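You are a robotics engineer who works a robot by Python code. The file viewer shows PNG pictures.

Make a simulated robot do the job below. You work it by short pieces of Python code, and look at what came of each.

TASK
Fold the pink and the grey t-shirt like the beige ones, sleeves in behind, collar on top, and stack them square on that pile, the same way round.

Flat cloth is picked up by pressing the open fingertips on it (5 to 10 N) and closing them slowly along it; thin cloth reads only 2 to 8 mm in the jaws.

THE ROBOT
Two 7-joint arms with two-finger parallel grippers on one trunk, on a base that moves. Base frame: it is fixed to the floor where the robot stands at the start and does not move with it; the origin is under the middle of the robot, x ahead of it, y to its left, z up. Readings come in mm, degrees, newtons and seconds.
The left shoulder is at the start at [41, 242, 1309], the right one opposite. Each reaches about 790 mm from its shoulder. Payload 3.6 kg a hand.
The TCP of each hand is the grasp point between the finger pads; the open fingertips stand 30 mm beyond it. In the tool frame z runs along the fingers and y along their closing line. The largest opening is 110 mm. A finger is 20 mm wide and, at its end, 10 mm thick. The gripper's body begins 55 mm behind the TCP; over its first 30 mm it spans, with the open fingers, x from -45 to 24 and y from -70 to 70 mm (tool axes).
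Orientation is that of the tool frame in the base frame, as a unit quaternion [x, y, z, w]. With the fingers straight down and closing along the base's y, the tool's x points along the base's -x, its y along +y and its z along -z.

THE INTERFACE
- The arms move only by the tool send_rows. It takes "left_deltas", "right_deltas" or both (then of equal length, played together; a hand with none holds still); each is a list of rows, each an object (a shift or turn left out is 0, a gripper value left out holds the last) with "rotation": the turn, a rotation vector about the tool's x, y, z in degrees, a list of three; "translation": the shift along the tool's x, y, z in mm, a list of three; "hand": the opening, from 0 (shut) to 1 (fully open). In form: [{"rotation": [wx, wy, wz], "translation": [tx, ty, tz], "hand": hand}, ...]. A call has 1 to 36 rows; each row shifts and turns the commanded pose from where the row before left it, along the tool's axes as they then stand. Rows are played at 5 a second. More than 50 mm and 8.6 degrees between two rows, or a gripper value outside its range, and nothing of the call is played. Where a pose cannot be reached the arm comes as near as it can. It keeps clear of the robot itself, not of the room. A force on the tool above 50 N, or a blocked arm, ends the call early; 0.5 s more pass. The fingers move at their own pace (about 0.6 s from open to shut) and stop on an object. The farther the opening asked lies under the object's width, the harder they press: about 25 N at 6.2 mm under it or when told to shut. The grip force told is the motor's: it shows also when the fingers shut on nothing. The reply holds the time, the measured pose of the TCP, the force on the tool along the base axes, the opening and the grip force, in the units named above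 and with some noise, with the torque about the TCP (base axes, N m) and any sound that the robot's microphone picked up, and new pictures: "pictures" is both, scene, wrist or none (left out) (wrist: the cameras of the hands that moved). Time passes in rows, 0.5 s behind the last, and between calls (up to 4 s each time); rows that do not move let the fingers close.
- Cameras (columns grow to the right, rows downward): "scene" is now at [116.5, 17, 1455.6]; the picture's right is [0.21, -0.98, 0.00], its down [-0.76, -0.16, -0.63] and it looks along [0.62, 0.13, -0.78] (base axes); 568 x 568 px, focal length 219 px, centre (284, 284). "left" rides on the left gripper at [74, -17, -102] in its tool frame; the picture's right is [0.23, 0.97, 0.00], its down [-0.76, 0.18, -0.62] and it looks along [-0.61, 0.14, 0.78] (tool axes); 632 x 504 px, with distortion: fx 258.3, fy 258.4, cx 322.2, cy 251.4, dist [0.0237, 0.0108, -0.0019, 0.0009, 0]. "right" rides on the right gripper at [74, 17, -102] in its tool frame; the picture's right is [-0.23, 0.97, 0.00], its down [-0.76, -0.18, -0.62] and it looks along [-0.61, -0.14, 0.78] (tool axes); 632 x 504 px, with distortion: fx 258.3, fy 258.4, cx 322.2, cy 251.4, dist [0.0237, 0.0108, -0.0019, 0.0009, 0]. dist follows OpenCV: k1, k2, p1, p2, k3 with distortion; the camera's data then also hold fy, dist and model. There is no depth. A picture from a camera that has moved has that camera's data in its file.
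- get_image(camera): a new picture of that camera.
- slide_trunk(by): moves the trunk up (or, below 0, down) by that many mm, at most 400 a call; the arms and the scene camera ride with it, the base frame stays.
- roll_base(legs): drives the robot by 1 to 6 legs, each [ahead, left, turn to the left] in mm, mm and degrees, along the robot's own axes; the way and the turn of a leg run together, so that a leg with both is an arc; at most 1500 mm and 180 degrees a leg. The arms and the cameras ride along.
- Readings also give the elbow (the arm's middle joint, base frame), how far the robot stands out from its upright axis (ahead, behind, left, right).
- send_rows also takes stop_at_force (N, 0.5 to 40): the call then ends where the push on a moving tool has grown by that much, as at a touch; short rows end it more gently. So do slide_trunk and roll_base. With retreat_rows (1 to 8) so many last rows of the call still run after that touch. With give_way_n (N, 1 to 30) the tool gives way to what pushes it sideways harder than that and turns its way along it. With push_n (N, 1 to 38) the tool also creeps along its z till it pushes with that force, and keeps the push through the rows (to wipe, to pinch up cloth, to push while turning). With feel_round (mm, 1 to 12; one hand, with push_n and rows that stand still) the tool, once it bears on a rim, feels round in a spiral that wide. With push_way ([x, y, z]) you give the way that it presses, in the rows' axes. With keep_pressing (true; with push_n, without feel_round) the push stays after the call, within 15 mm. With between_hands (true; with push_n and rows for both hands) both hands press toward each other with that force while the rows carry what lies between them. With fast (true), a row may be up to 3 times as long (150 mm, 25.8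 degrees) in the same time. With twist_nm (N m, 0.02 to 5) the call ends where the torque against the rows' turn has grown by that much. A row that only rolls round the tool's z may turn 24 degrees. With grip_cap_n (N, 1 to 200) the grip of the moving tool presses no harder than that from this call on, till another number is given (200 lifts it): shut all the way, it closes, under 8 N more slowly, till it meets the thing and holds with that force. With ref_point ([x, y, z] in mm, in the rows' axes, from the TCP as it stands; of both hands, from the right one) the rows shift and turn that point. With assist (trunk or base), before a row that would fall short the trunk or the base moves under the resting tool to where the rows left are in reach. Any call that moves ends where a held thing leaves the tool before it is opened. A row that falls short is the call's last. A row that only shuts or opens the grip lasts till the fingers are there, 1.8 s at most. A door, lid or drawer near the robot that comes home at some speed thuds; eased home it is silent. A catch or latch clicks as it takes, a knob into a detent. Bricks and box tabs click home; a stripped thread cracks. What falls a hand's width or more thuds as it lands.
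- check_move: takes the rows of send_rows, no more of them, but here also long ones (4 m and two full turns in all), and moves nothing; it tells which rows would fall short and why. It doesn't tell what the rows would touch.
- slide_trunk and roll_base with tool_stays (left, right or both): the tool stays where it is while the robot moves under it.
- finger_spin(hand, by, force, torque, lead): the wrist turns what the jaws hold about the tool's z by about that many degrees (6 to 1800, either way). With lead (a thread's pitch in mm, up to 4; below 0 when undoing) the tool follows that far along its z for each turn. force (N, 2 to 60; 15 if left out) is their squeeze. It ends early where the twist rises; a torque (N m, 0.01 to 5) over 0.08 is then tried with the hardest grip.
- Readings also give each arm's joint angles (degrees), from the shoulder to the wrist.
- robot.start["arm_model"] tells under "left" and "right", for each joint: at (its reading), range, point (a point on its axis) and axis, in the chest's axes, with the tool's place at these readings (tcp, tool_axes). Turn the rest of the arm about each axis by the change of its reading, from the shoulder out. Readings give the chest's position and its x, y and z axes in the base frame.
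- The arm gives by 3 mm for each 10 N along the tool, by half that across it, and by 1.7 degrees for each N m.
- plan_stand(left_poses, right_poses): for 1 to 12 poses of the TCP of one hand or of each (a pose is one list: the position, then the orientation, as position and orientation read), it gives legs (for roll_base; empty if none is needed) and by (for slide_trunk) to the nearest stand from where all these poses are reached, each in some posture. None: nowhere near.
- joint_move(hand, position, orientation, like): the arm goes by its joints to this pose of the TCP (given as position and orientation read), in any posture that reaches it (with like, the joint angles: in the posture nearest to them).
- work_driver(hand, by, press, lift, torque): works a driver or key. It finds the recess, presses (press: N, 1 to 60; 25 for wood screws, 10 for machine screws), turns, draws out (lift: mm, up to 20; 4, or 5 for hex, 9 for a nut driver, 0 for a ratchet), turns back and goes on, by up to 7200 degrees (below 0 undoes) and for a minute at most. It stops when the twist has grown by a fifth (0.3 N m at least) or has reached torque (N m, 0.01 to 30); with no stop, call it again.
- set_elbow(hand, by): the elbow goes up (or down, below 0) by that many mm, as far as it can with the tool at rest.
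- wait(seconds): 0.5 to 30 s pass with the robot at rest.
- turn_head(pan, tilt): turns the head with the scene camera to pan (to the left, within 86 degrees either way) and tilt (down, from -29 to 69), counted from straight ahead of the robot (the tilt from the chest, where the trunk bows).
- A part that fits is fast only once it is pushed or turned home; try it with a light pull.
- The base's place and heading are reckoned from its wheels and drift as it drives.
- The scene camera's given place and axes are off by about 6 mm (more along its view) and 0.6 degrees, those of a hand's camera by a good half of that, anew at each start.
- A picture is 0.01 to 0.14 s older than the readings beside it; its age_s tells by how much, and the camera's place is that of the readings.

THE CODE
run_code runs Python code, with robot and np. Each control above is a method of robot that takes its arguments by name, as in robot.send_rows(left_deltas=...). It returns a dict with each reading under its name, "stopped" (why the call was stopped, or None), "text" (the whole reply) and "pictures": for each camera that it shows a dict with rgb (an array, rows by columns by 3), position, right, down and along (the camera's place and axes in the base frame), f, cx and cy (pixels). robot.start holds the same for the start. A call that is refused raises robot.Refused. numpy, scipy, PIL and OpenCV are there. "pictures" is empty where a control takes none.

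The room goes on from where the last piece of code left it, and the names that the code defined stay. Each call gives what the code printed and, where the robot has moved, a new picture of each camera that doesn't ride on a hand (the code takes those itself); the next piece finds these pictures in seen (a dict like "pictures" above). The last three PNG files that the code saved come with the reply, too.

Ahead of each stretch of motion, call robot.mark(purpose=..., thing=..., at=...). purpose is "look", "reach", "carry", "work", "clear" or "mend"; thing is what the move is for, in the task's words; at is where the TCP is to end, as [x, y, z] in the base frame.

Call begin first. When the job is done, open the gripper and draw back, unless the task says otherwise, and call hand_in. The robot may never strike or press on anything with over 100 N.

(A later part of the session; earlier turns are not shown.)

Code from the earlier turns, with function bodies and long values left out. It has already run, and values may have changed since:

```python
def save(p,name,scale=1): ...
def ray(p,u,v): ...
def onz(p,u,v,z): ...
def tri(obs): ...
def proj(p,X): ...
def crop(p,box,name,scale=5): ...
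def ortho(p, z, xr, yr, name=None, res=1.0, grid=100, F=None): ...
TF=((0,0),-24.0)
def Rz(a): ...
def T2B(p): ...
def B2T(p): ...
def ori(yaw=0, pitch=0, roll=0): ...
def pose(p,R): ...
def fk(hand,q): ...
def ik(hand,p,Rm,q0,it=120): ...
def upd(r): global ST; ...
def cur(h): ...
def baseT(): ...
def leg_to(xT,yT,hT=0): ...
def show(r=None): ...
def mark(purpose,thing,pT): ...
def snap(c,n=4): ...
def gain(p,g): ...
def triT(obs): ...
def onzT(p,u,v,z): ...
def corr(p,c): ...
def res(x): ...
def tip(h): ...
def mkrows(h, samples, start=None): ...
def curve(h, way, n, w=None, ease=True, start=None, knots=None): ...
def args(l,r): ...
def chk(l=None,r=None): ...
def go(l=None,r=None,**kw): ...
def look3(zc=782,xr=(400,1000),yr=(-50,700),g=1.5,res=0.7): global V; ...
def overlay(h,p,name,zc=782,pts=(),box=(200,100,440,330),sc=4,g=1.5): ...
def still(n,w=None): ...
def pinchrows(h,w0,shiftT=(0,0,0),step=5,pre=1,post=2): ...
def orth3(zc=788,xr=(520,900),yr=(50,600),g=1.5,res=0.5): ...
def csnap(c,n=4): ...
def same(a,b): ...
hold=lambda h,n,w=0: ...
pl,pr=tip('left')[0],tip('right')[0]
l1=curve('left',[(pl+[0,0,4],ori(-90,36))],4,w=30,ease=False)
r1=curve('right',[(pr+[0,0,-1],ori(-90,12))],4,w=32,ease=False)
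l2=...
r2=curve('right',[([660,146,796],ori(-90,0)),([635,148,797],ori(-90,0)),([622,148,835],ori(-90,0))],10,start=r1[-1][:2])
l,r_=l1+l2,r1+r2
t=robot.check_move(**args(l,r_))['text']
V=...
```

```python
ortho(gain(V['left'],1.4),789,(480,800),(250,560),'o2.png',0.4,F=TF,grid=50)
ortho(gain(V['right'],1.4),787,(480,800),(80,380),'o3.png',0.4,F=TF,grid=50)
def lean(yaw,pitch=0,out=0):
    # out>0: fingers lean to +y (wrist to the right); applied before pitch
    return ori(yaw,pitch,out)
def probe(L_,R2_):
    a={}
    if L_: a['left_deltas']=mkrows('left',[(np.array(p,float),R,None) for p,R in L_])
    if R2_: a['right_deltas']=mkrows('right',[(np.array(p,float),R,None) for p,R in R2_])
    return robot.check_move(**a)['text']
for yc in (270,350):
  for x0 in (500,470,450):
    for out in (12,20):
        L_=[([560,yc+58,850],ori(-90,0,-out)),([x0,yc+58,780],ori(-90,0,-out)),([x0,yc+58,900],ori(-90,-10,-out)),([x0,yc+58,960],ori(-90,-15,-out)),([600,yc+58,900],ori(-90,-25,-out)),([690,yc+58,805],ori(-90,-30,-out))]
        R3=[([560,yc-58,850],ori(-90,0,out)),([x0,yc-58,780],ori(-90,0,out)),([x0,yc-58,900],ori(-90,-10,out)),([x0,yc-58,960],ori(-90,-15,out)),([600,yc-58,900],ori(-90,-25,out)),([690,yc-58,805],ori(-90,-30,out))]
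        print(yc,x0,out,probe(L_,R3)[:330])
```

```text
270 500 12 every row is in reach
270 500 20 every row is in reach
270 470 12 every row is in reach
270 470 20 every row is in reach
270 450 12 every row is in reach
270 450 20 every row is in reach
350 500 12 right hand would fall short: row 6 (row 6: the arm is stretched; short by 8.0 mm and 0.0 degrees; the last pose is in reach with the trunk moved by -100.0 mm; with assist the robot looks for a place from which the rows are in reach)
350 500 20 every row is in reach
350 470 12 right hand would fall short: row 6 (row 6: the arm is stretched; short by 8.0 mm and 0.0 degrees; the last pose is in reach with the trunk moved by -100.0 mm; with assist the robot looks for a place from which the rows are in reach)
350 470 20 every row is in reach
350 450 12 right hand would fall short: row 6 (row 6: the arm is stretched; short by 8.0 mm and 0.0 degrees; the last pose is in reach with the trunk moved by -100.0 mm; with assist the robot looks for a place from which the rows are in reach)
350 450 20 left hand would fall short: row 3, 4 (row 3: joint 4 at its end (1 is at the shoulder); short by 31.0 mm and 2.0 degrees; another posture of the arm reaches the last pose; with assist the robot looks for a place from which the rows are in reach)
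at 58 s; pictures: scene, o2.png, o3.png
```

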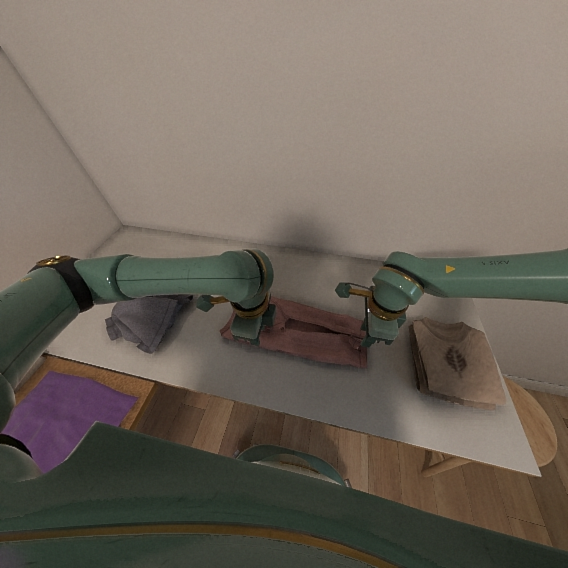

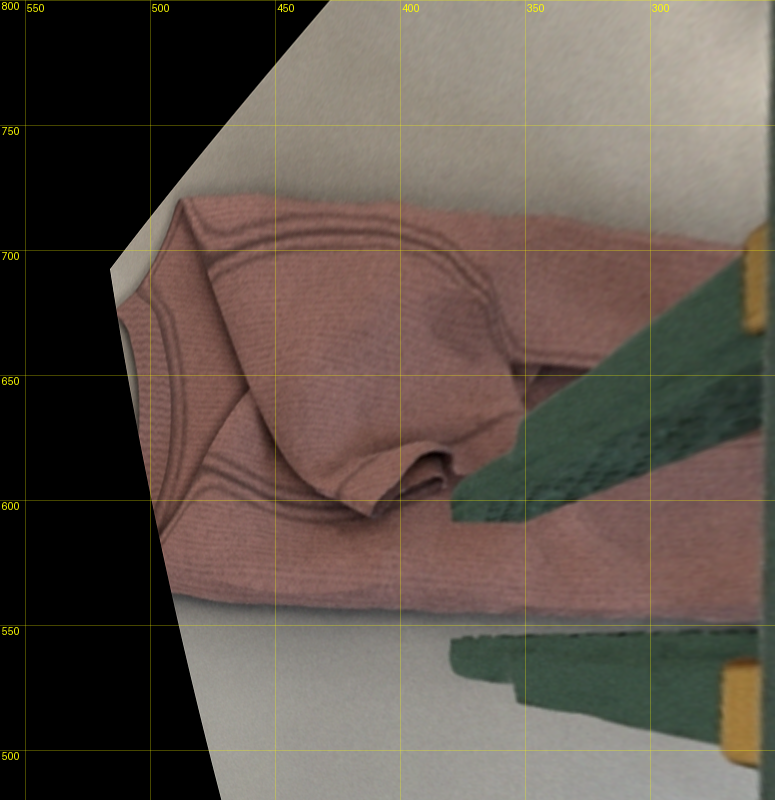

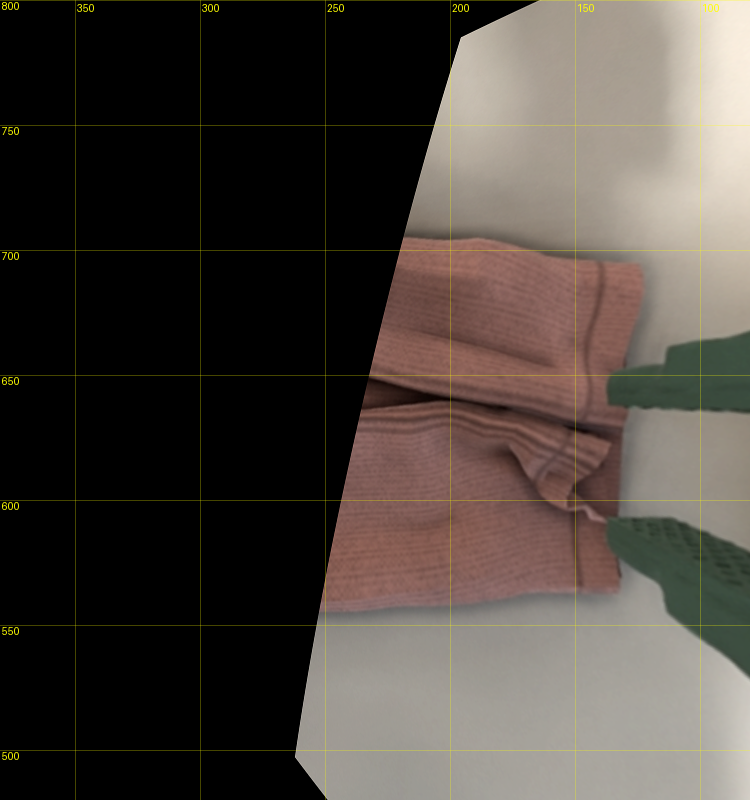

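```python
print(probe([([560,290,850],ori(-90))],[([560,240,850],ori(-90))])[:300])
c0=np.array([636,320,0.]);c1=np.array([645,230,0.]);ANG=91.7
pL=np.array([640,430,784.]);pR=np.array([632,210,787.])
l0=curve('left',[([625,425,815],ori(-91.7)),(pL,ori(-91.7))],7,w=(30,64))
r0=curve('right',[([630,200,815],ori(-91.7)),(pR,ori(-91.7))],7,w=(32,64))
def rigid(p,c0,c1,ang,yaw0,n):
    u=np.arange(1,n+1)/n;u=0.5*u+0.5*(3*u*u-2*u**3)
    return [(c0+(c1-c0)*s+Rz(ang*s).apply(p-c0),ori(yaw0+ang*s),None) for s in u]
l1=rigid(pL,c0,c1,ANG,-91.7,16);r1=rigid(pR,c0,c1,ANG,-91.7,16)
chk(l0+l1,r0+r1)
```

```text
left hand would fall short: row 1 (row 1: the arm would meet the other arm; short by 26.0 mm and 0.0 degrees; another posture of the arm reaches the last pose; with assist the robot looks for a place from which the rows are in reach)
right hand would fall short: row 1 (row 1: the arm would meet the 
left_deltas 23 max step 19.7 7.1
right_deltas 23 max step 15.0 7.1
every row is in reach
at 58 s; pictures: scene
```

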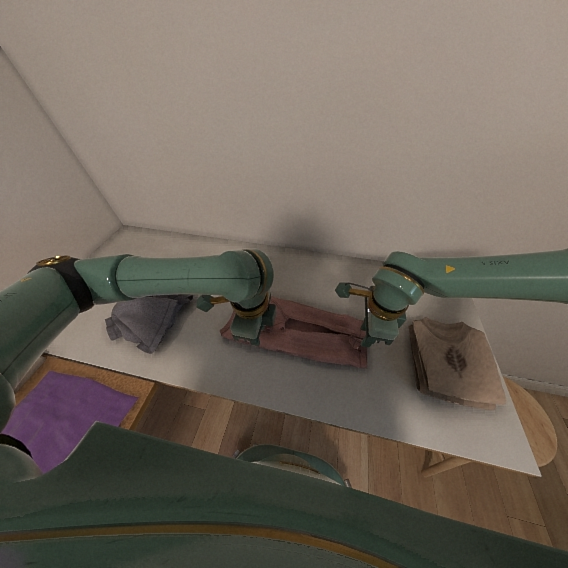

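```python
mark('reach','pink t-shirt',[640,430,814])
go(l0,r0)
mark('work','pink t-shirt',[535,231,812])
pl,pr=tip('left')[0],tip('right')[0]
l1=hold('left',4,None)+rigid(pl,c0,c1,ANG,-91.7,16);r1=hold('right',4,None)+rigid(pr,c0,c1,ANG,-91.7,16)
go(l1,r1,push_n=3)
V={c:csnap(c) for c in('scene','left','right')};orth3(xr=(400,900),yr=(0,450))
```

```text
stopped: None
left joints allow a turn about the tool's z of: [170.0, -160.0] | right joints allow a turn about the tool's z of: [230.0, -150.0]
left [639.9 429.8 813.6] z [ 0.  0. -1.] y [ 1.   -0.03  0.  ] F [-0.5 -0.1  1.4] w 64.1 g 0.0 q [  60   36  -74  102   93 -108    5] el [ 482.  672. 1027.]
right [631.2 209.7 816.9] z [-0. -0. -1.] y [ 1.   -0.02 -0.  ] F [-0.5 -0.2  0.7] w 63.7 g 0.0 q [  91   17 -114   95 -122   76  -29] el [ 563.  -40. 1136.]
t 60.2 base [196. 270.] -0.4 chest [ 244.  272. 1190.] bow 8.3 [-303.0, 460.0]
stopped: None
left joints allow a turn about the tool's z of: [300.0, -40.0] | right joints allow a turn about the tool's z of: [330.0, -20.0]
left [534.8 230.4 814.3] z [-0.  0. -1.] y [0. 1. 0.] F [-0.3  1.1  1.5] w 64.1 g 0.0 q [  63    7  -89  100   92 -114  130] el [ 522.  519. 1008.]
right [755.8 228.  816.2] z [-0. -0. -1.] y [ 0.  1. -0.] F [-0.8 -0.9  2.3] w 63.7 g 0.1 q [  91    2 -118   53 -100   75 -150] el [ 570.   46. 1132.]
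t 64.6 base [196. 270.] -0.4 chest [ 244.  272. 1190.] bow 8.3 [-303.0, 460.0]
at 65 s; pictures: scene, o1.png, o2.png, o3.png
```

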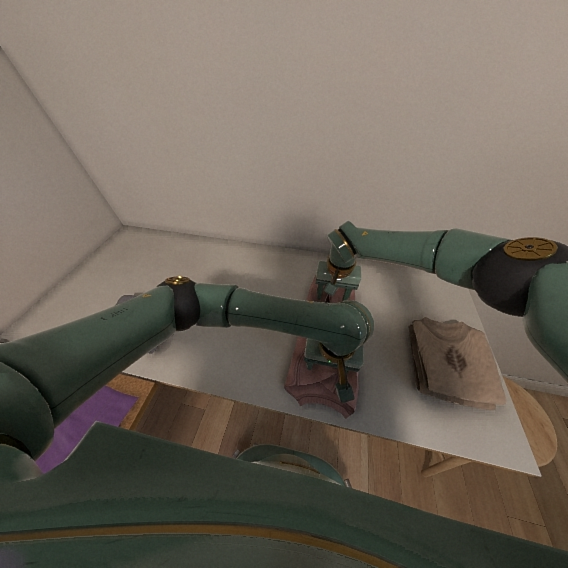

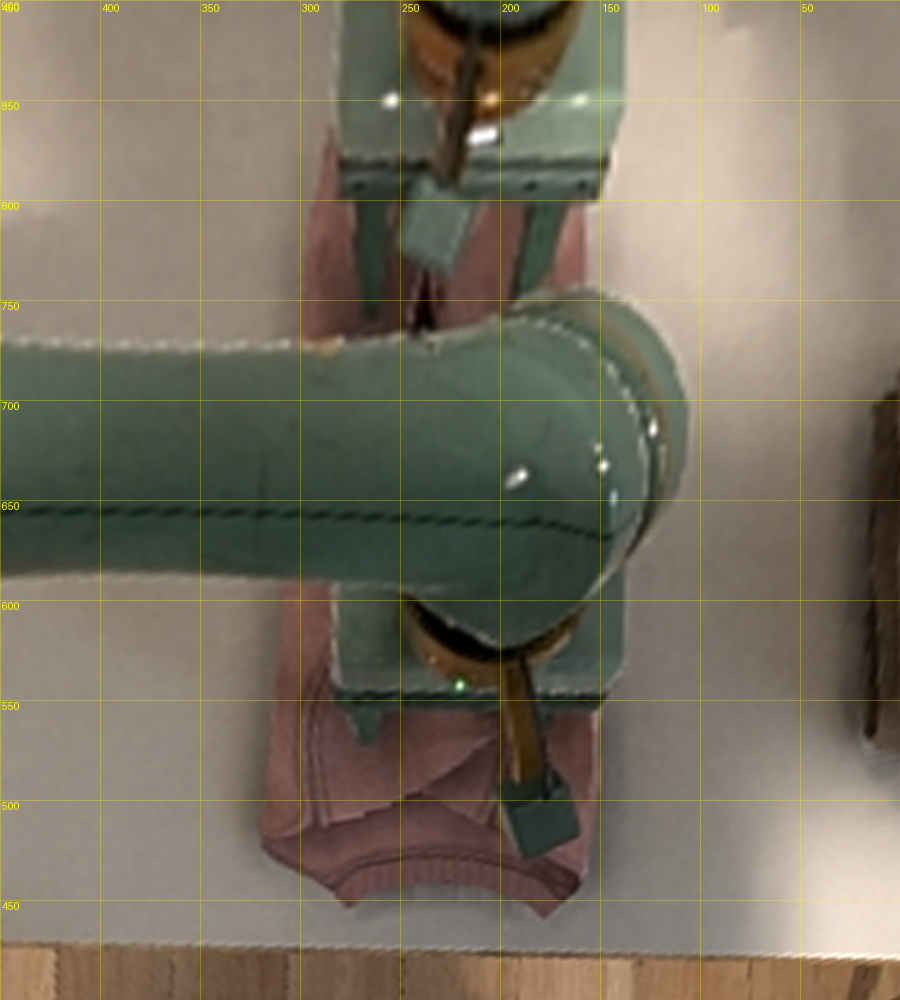

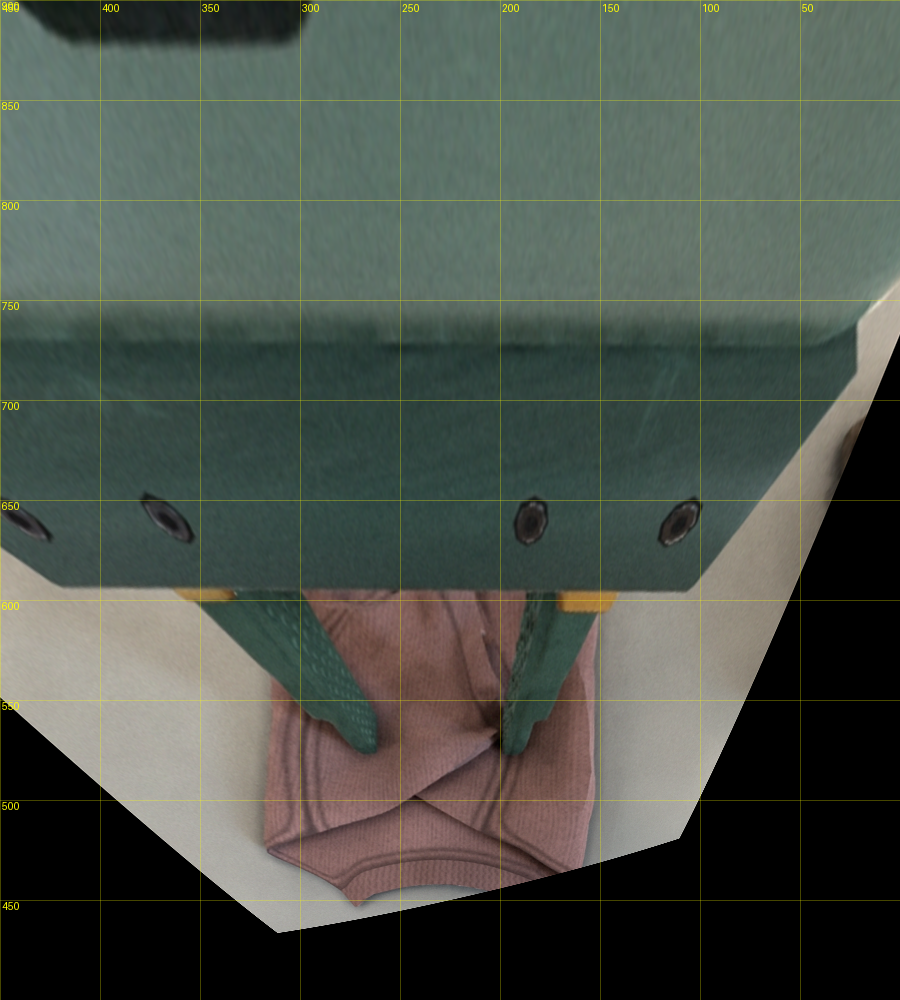

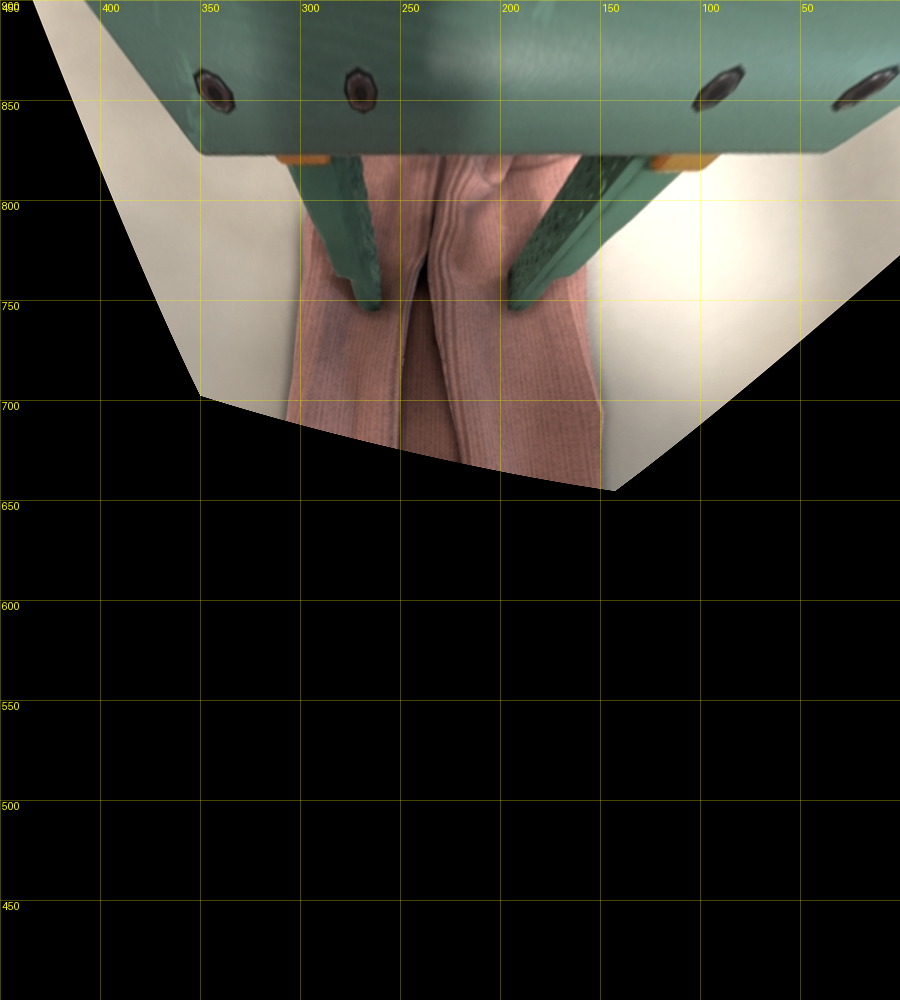

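```python
for oL,oR in ((4,4),(6,6),(8,8),(10,10),(4,12),(12,4)):
    L_=[([520,300,850],ori(-45,0,-oL)),([482,296,810],ori(-90,0,-oL)),([482,296,780],ori(-90,0,-oL)),([470,296,940],ori(-90,-15,-oL)),([600,296,880],ori(-90,-25,-oL)),([680,296,805],ori(-90,-32,-oL))]
    R3=[([640,130,850],ori(-45,0,oR)),([470,176,810],ori(-90,0,oR)),([470,176,780],ori(-90,0,oR)),([470,176,950],ori(-90,-15,oR)),([605,176,885],ori(-90,-25,oR)),([690,176,805],ori(-90,-32,oR))]
    print(oL,oR,probe(L_,R3)[:400])
```

```text
4 4 every row is in reach
6 6 every row is in reach
8 8 every row is in reach
10 10 every row is in reach
4 12 every row is in reach
12 4 every row is in reach
at 65 s; pictures: scene
```

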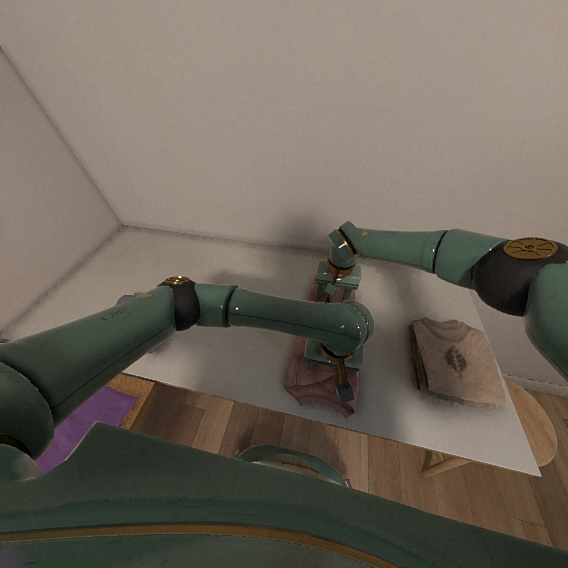

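```python
mark('reach','pink t-shirt',[482,301,833])
pl,pr=tip('left')[0],tip('right')[0]
l=curve('left',[(pl+[-2,3,22],ori(-5)),([505,285,825],ori(-55,0,-6)),([484,298,815],ori(-85,0,-10)),([482,296,803],ori(-90,0,-10))],17,w=(64,32),knots=[.12,.5,.8,1])
r_=curve('right',[(pr+[-4,-3,22],ori(-3)),([640,155,835],ori(-45,0,6)),([510,160,825],ori(-80,0,10)),([470,176,805],ori(-90,0,10))],17,w=(64,36),knots=[.12,.5,.8,1])
t=robot.check_move(**args(l,r_))['text'];print(t);chk(l,r_)
if 'every row' in t:
    go(l,r_)
    V={c:csnap(c) for c in('scene','left','right')}
    ortho(gain(V['scene'],1.5),788,(400,900),(0,450),'o1.png',0.5,F=TF,grid=50)
    overlay('left',V['left'],'left.png',785,box=(160,60,480,330),sc=3);overlay('right',V['right'],'right.png',787,box=(160,60,480,330),sc=3)
```

```text
every row is in reach
left_deltas 17 max step 14.9 9.8
right_deltas 17 max step 35.7 8.7
every row is in reach
Traceback (most recent call last):
  File "code38", line 8, in <module>
    go(l,r_)
    ~~^^^^^^
  File "code11", line 44, in go
    res=upd(robot.send_rows(**args(l,r),**kw));show(res);return res
            ~~~~~~~~~~~~~~~^^^^^^^^^^^^^^^^^^
Refused: row 6 steps farther than a row can; nothing moved
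at 65 s; pictures: scene
```

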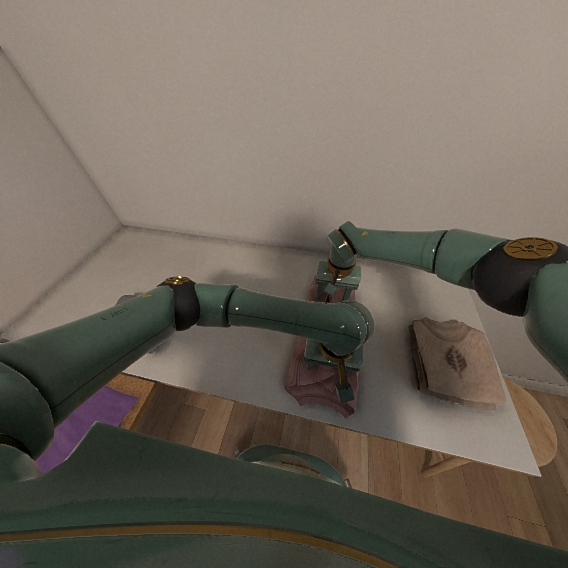

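```python
def safe_go(l=None,r=None,**kw):
    a=args(l,r)
    for k,v in a.items():
        mt=max(np.linalg.norm(x['translation']) for x in v);mr=max(np.linalg.norm(x['rotation']) for x in v)
        if not kw.get('fast') and (mt>50 or mr>8.6): print('too long',k,mt,mr);return None
    t=robot.check_move(**a)['text']
    if 'every row' not in t: print(t);return None
    return go(l,r,**kw)
l=curve('left',[(pl+[-2,3,22],ori(-7)),([505,285,825],ori(-50,0,-6)),([484,298,815],ori(-80,0,-10)),([482,296,803],ori(-90,0,-10))],19,w=(64,32),knots=[.12,.5,.8,1])
r_=curve('right',[(pr+[-4,-3,22],ori(-5)),([640,155,835],ori(-46,0,6)),([510,160,825],ori(-80,0,10)),([470,176,805],ori(-90,0,10))],19,w=(64,36),knots=[.12,.5,.8,1])
def hover_pics(zl,zr,xr=(400,900),yr=(0,450),zc=788):
    global V
    V={c:csnap(c) for c in('scene','left','right')}
    ortho(gain(V['scene'],1.5),zc,xr,yr,'o1.png',0.5,F=TF,grid=50)
    overlay('left',V['left'],'left.png',zl,box=(160,60,480,330),sc=3);overlay('right',V['right'],'right.png',zr,box=(160,60,480,330),sc=3)
if safe_go(l,r_): hover_pics(785,787)
```

```text
stopped: None
left joints allow a turn about the tool's z of: [210.0, -130.0] | right joints allow a turn about the tool's z of: [200.0, -200.0]
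left [481.9 301.  830.9] z [ 0.   -0.18 -0.98] y [ 1. -0.  0.] F [ 0.1 -0.2 -0.2] w 31.3 g 0.0 q [  55   26  -85  126   84 -109   39] el [481. 623. 988.]
right [469.7 170.5 832.3] z [ 0.    0.18 -0.98] y [1. 0. 0.] F [-0.5 -0.4 -0.3] w 35.3 g 0.2 q [  83   36 -115  134 -148   78   -7] el [ 514. -135. 1106.]
t 69.0 base [196. 270.] -0.4 chest [ 244.  272. 1190.] bow 8.3 [-303.0, 460.0]
at 69 s; pictures: scene, o1.png, left.png, right.png
```

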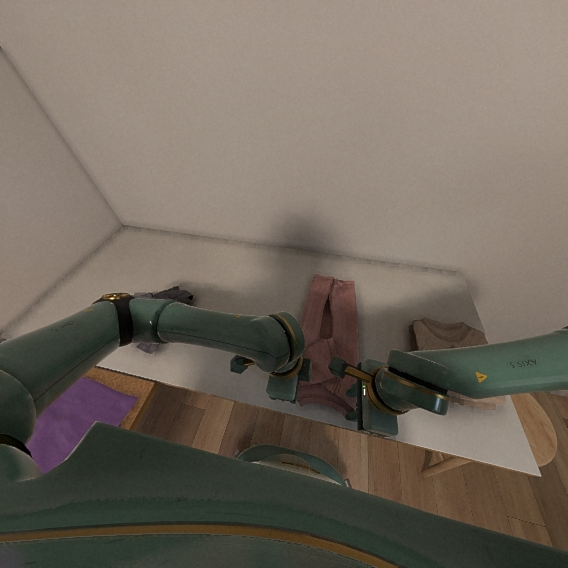

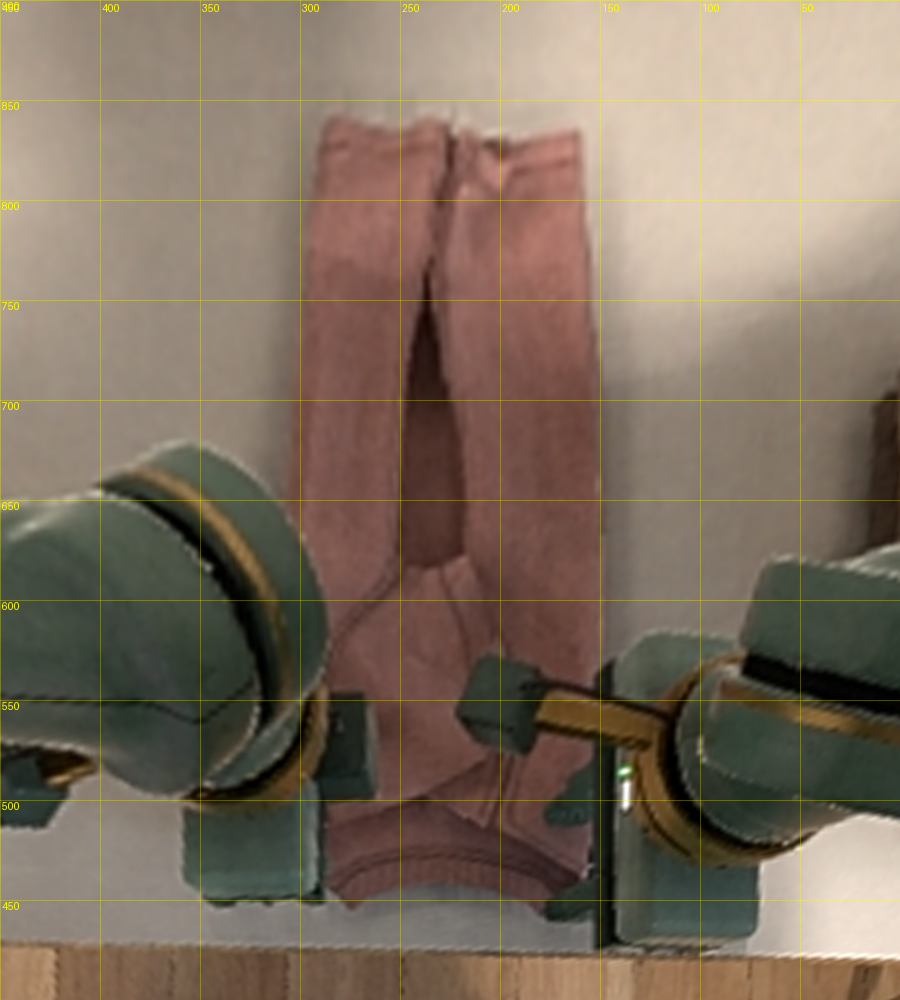

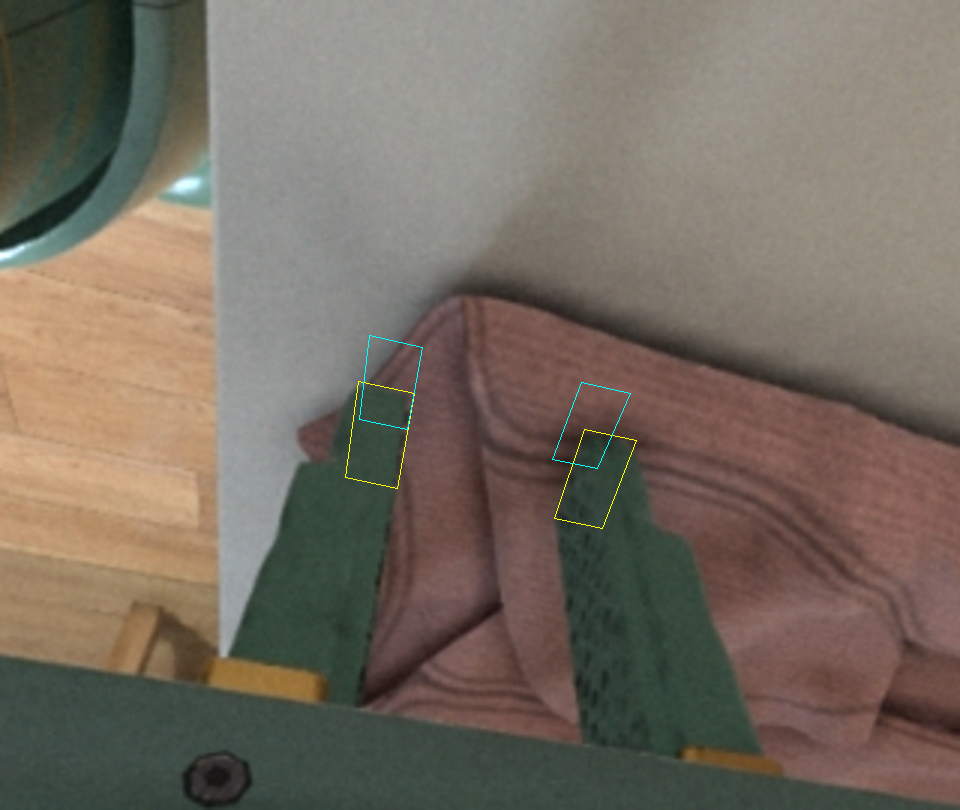

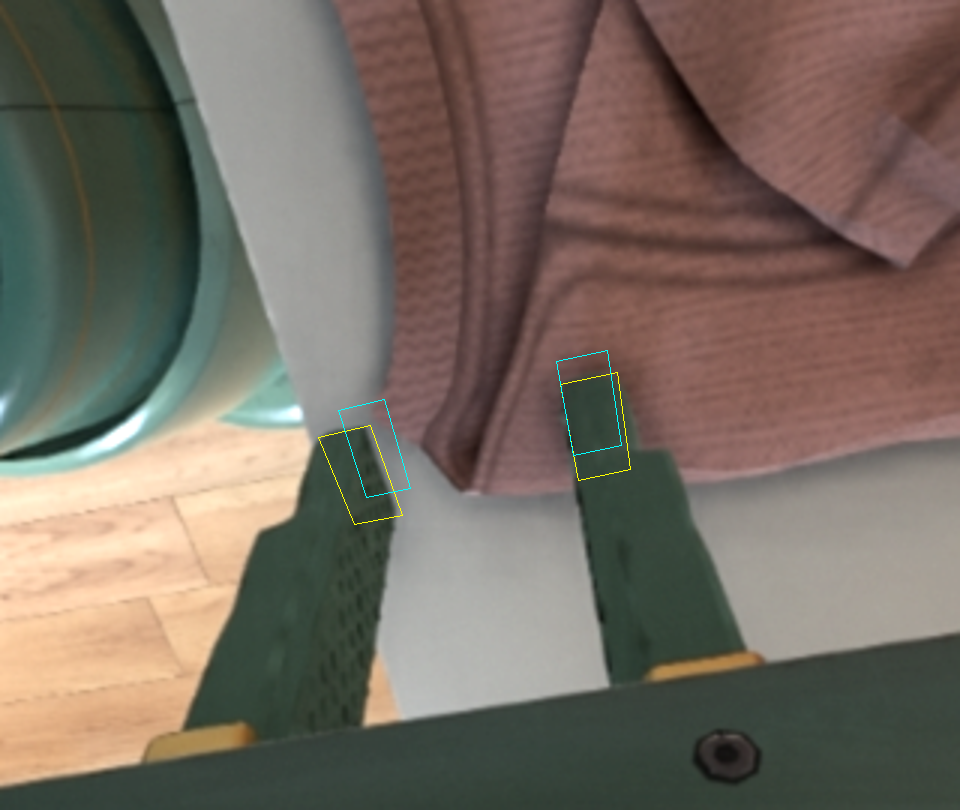

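```python
mark('work','pink t-shirt',[498,299,812])
go(curve('left',[([485,294,786],ori(-90,0,-10))],3),curve('right',[([475,180,788],ori(-90,0,10))],3,w=31))
a,b=same(pinchrows('left',31,(13,0,0),pre=5,post=3),pinchrows('right',31,(13,0,0),pre=5,post=3))
r=upd(robot.send_rows(left_deltas=a,right_deltas=b,push_n=7));show(r)
look3(zc=788,xr=(400,900),yr=(0,450),res=0.5)
```

```text
stopped: None
left joints allow a turn about the tool's z of: [210.0, -140.0] | right joints allow a turn about the tool's z of: [200.0, -200.0]
left [484.9 299.8 815.9] z [-0.   -0.17 -0.99] y [ 1.    0.01 -0.  ] F [0.  0.2 0.5] w 31.3 g 0.0 q [  53   26  -85  123   81 -107   37] el [477. 621. 982.]
right [475.5 174.9 817.7] z [ 0.    0.17 -0.99] y [ 1. -0.  0.] F [-0.6 -0.5  0.6] w 31.0 g 0.0 q [  81   35 -115  131 -149   77   -7] el [ 516. -129. 1097.]
t 70.0 base [196. 270.] -0.4 chest [ 244.  272. 1190.] bow 8.3 [-303.0, 460.0]
stopped: None
left joints allow a turn about the tool's z of: [210.0, -140.0] | right joints allow a turn about the tool's z of: [210.0, -200.0]
left [497.4 298.5 812.4] z [ 0.   -0.18 -0.98] y [ 1. -0.  0.] F [-0.3 -0.1  6.3] w 2.2 g 24.9 q [  54   26  -84  120   81 -105   34] el [478. 621. 983.]
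right [487.7 175.4 815.3] z [-0.    0.18 -0.98] y [ 1.  0. -0.] F [-2.1 -0.2  6.7] w 2.2 g 25.2 q [  82   35 -114  129 -146   75   -9] el [ 516. -129. 1099.]
t 73.4 base [196. 270.] -0.4 chest [ 244.  272. 1190.] bow 8.3 [-303.0, 460.0]
at 73 s; pictures: scene, o1.png, left.png, right.png
```

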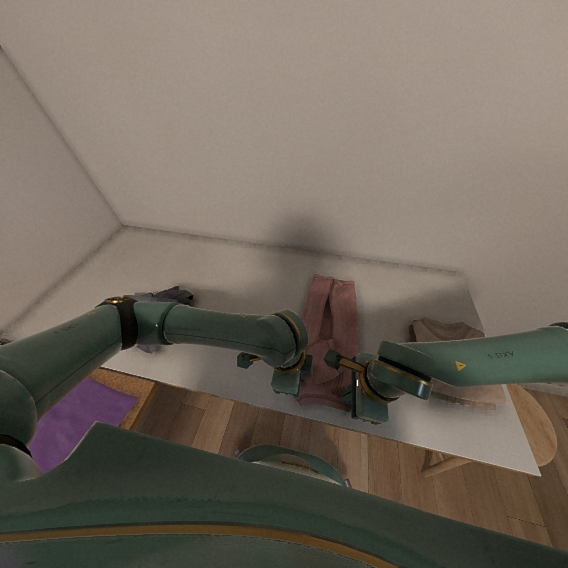

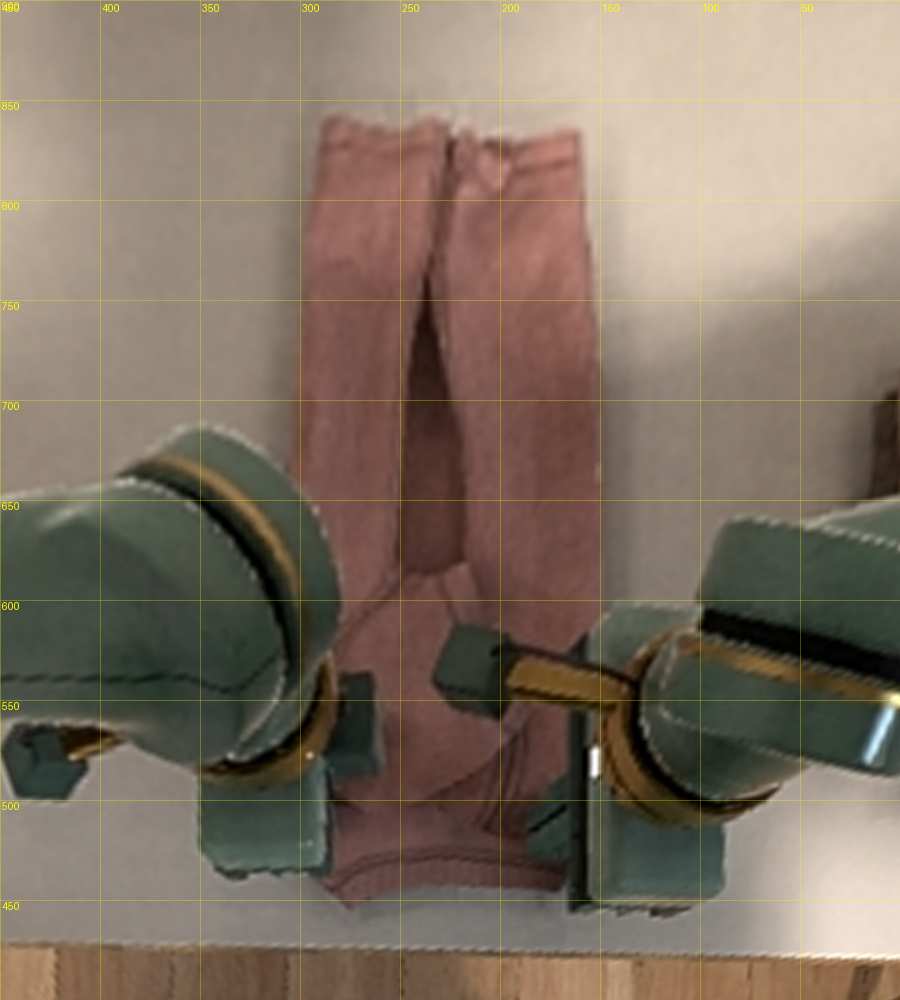

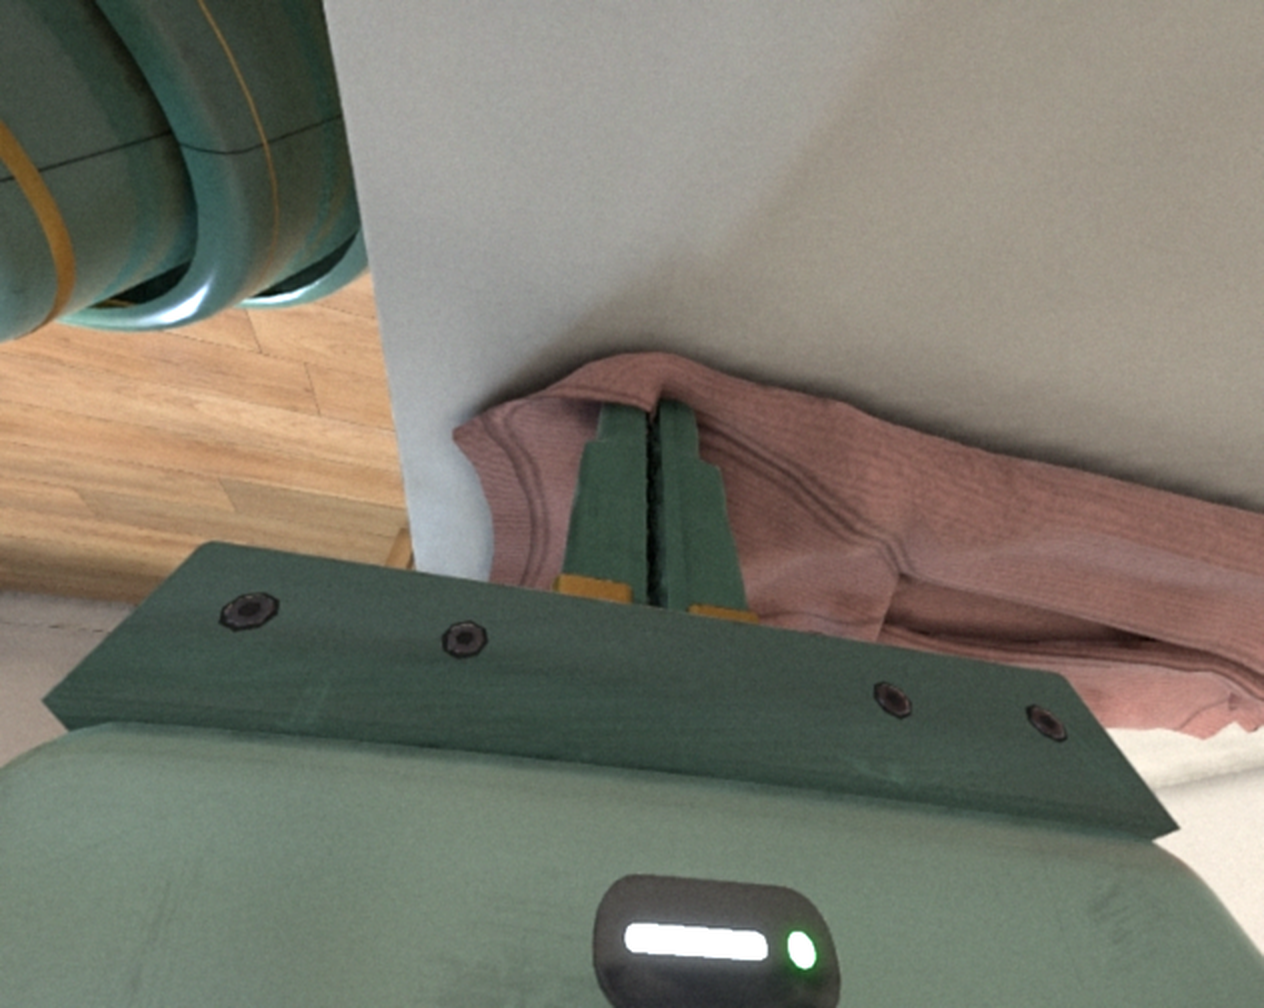

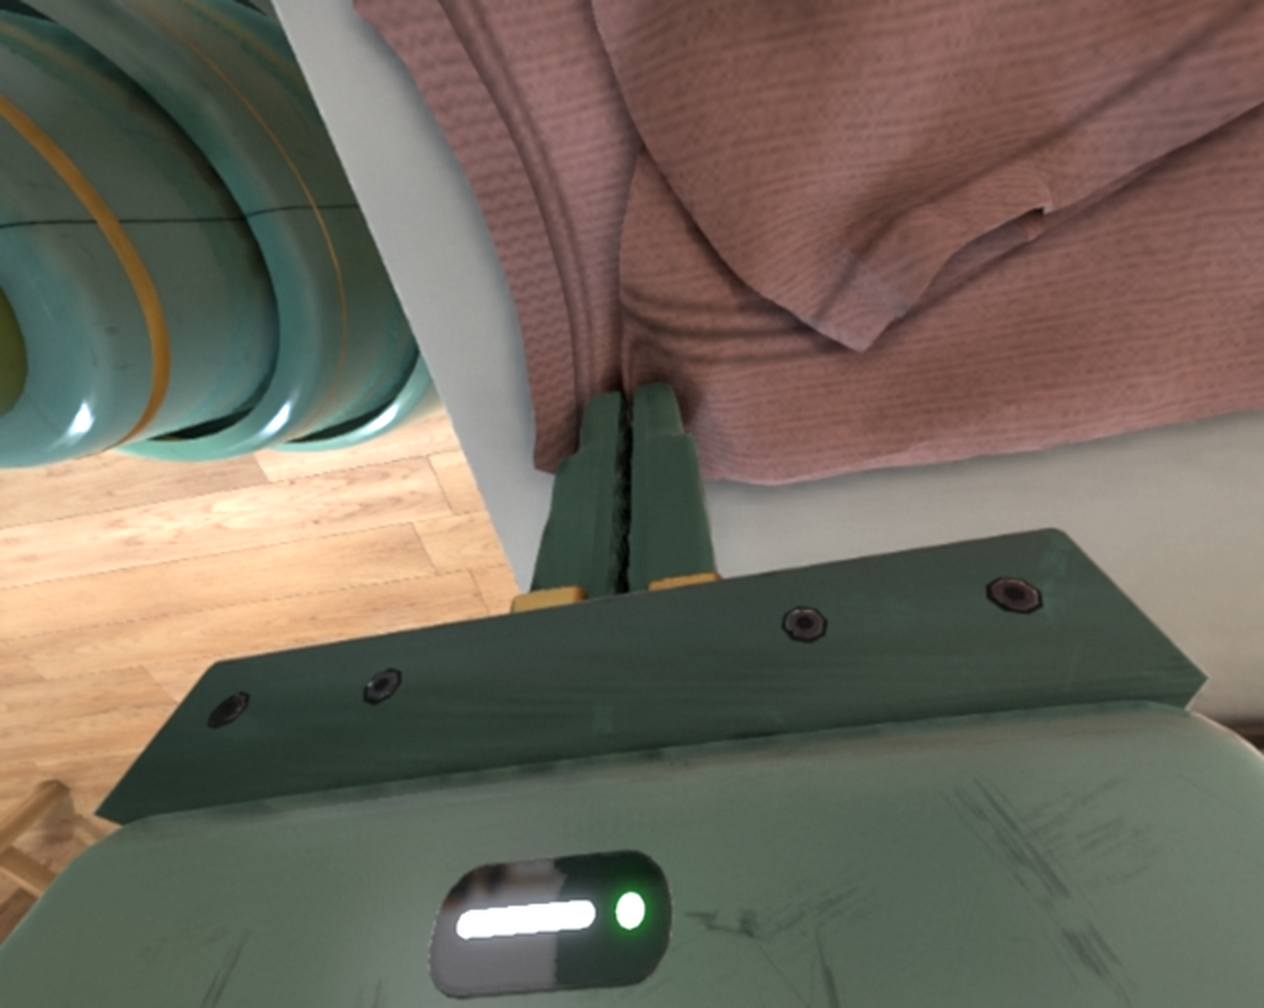

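```python
mark('work','pink t-shirt',[690,298,835])
pl,pr=tip('left')[0],tip('right')[0]
l=curve('left',[([482,pl[1],820],ori(-90,-3,-10)),([468,pl[1],860],ori(-90,-7,-10)),([472,pl[1],886],ori(-90,-12,-10))],9,w=0)
r_=curve('right',[([473,pr[1],824],ori(-90,-3,10)),([465,pr[1],868],ori(-90,-7,10)),([472,pr[1],897],ori(-90,-12,10))],9,w=0)
if safe_go(l,r_): look3(zc=788,xr=(400,900),yr=(0,450),res=0.5)
```

```text
stopped: None
left joints allow a turn about the tool's z of: [240.0, -140.0] | right joints allow a turn about the tool's z of: [230.0, -160.0]
left [479.5 298.6 912.4] z [-0.21 -0.17 -0.96] y [ 0.98  0.   -0.21] F [ 0.2 -0.  -0.4] w 2.2 g 24.8 q [  69   25  -80  126  112 -110   45] el [ 525.  617. 1046.]
right [478.5 176.2 923.5] z [-0.2   0.17 -0.97] y [ 0.98 -0.01 -0.2 ] F [-0.3 -0.3 -0.3] w 2.2 g 24.9 q [  93   38 -102  134 -118   84  -19] el [ 522. -141. 1155.]
t 75.8 base [196. 270.] -0.4 chest [ 244.  272. 1190.] bow 8.3 [-303.0, 460.0]
at 76 s; pictures: scene, o1.png, left.png, right.png
```

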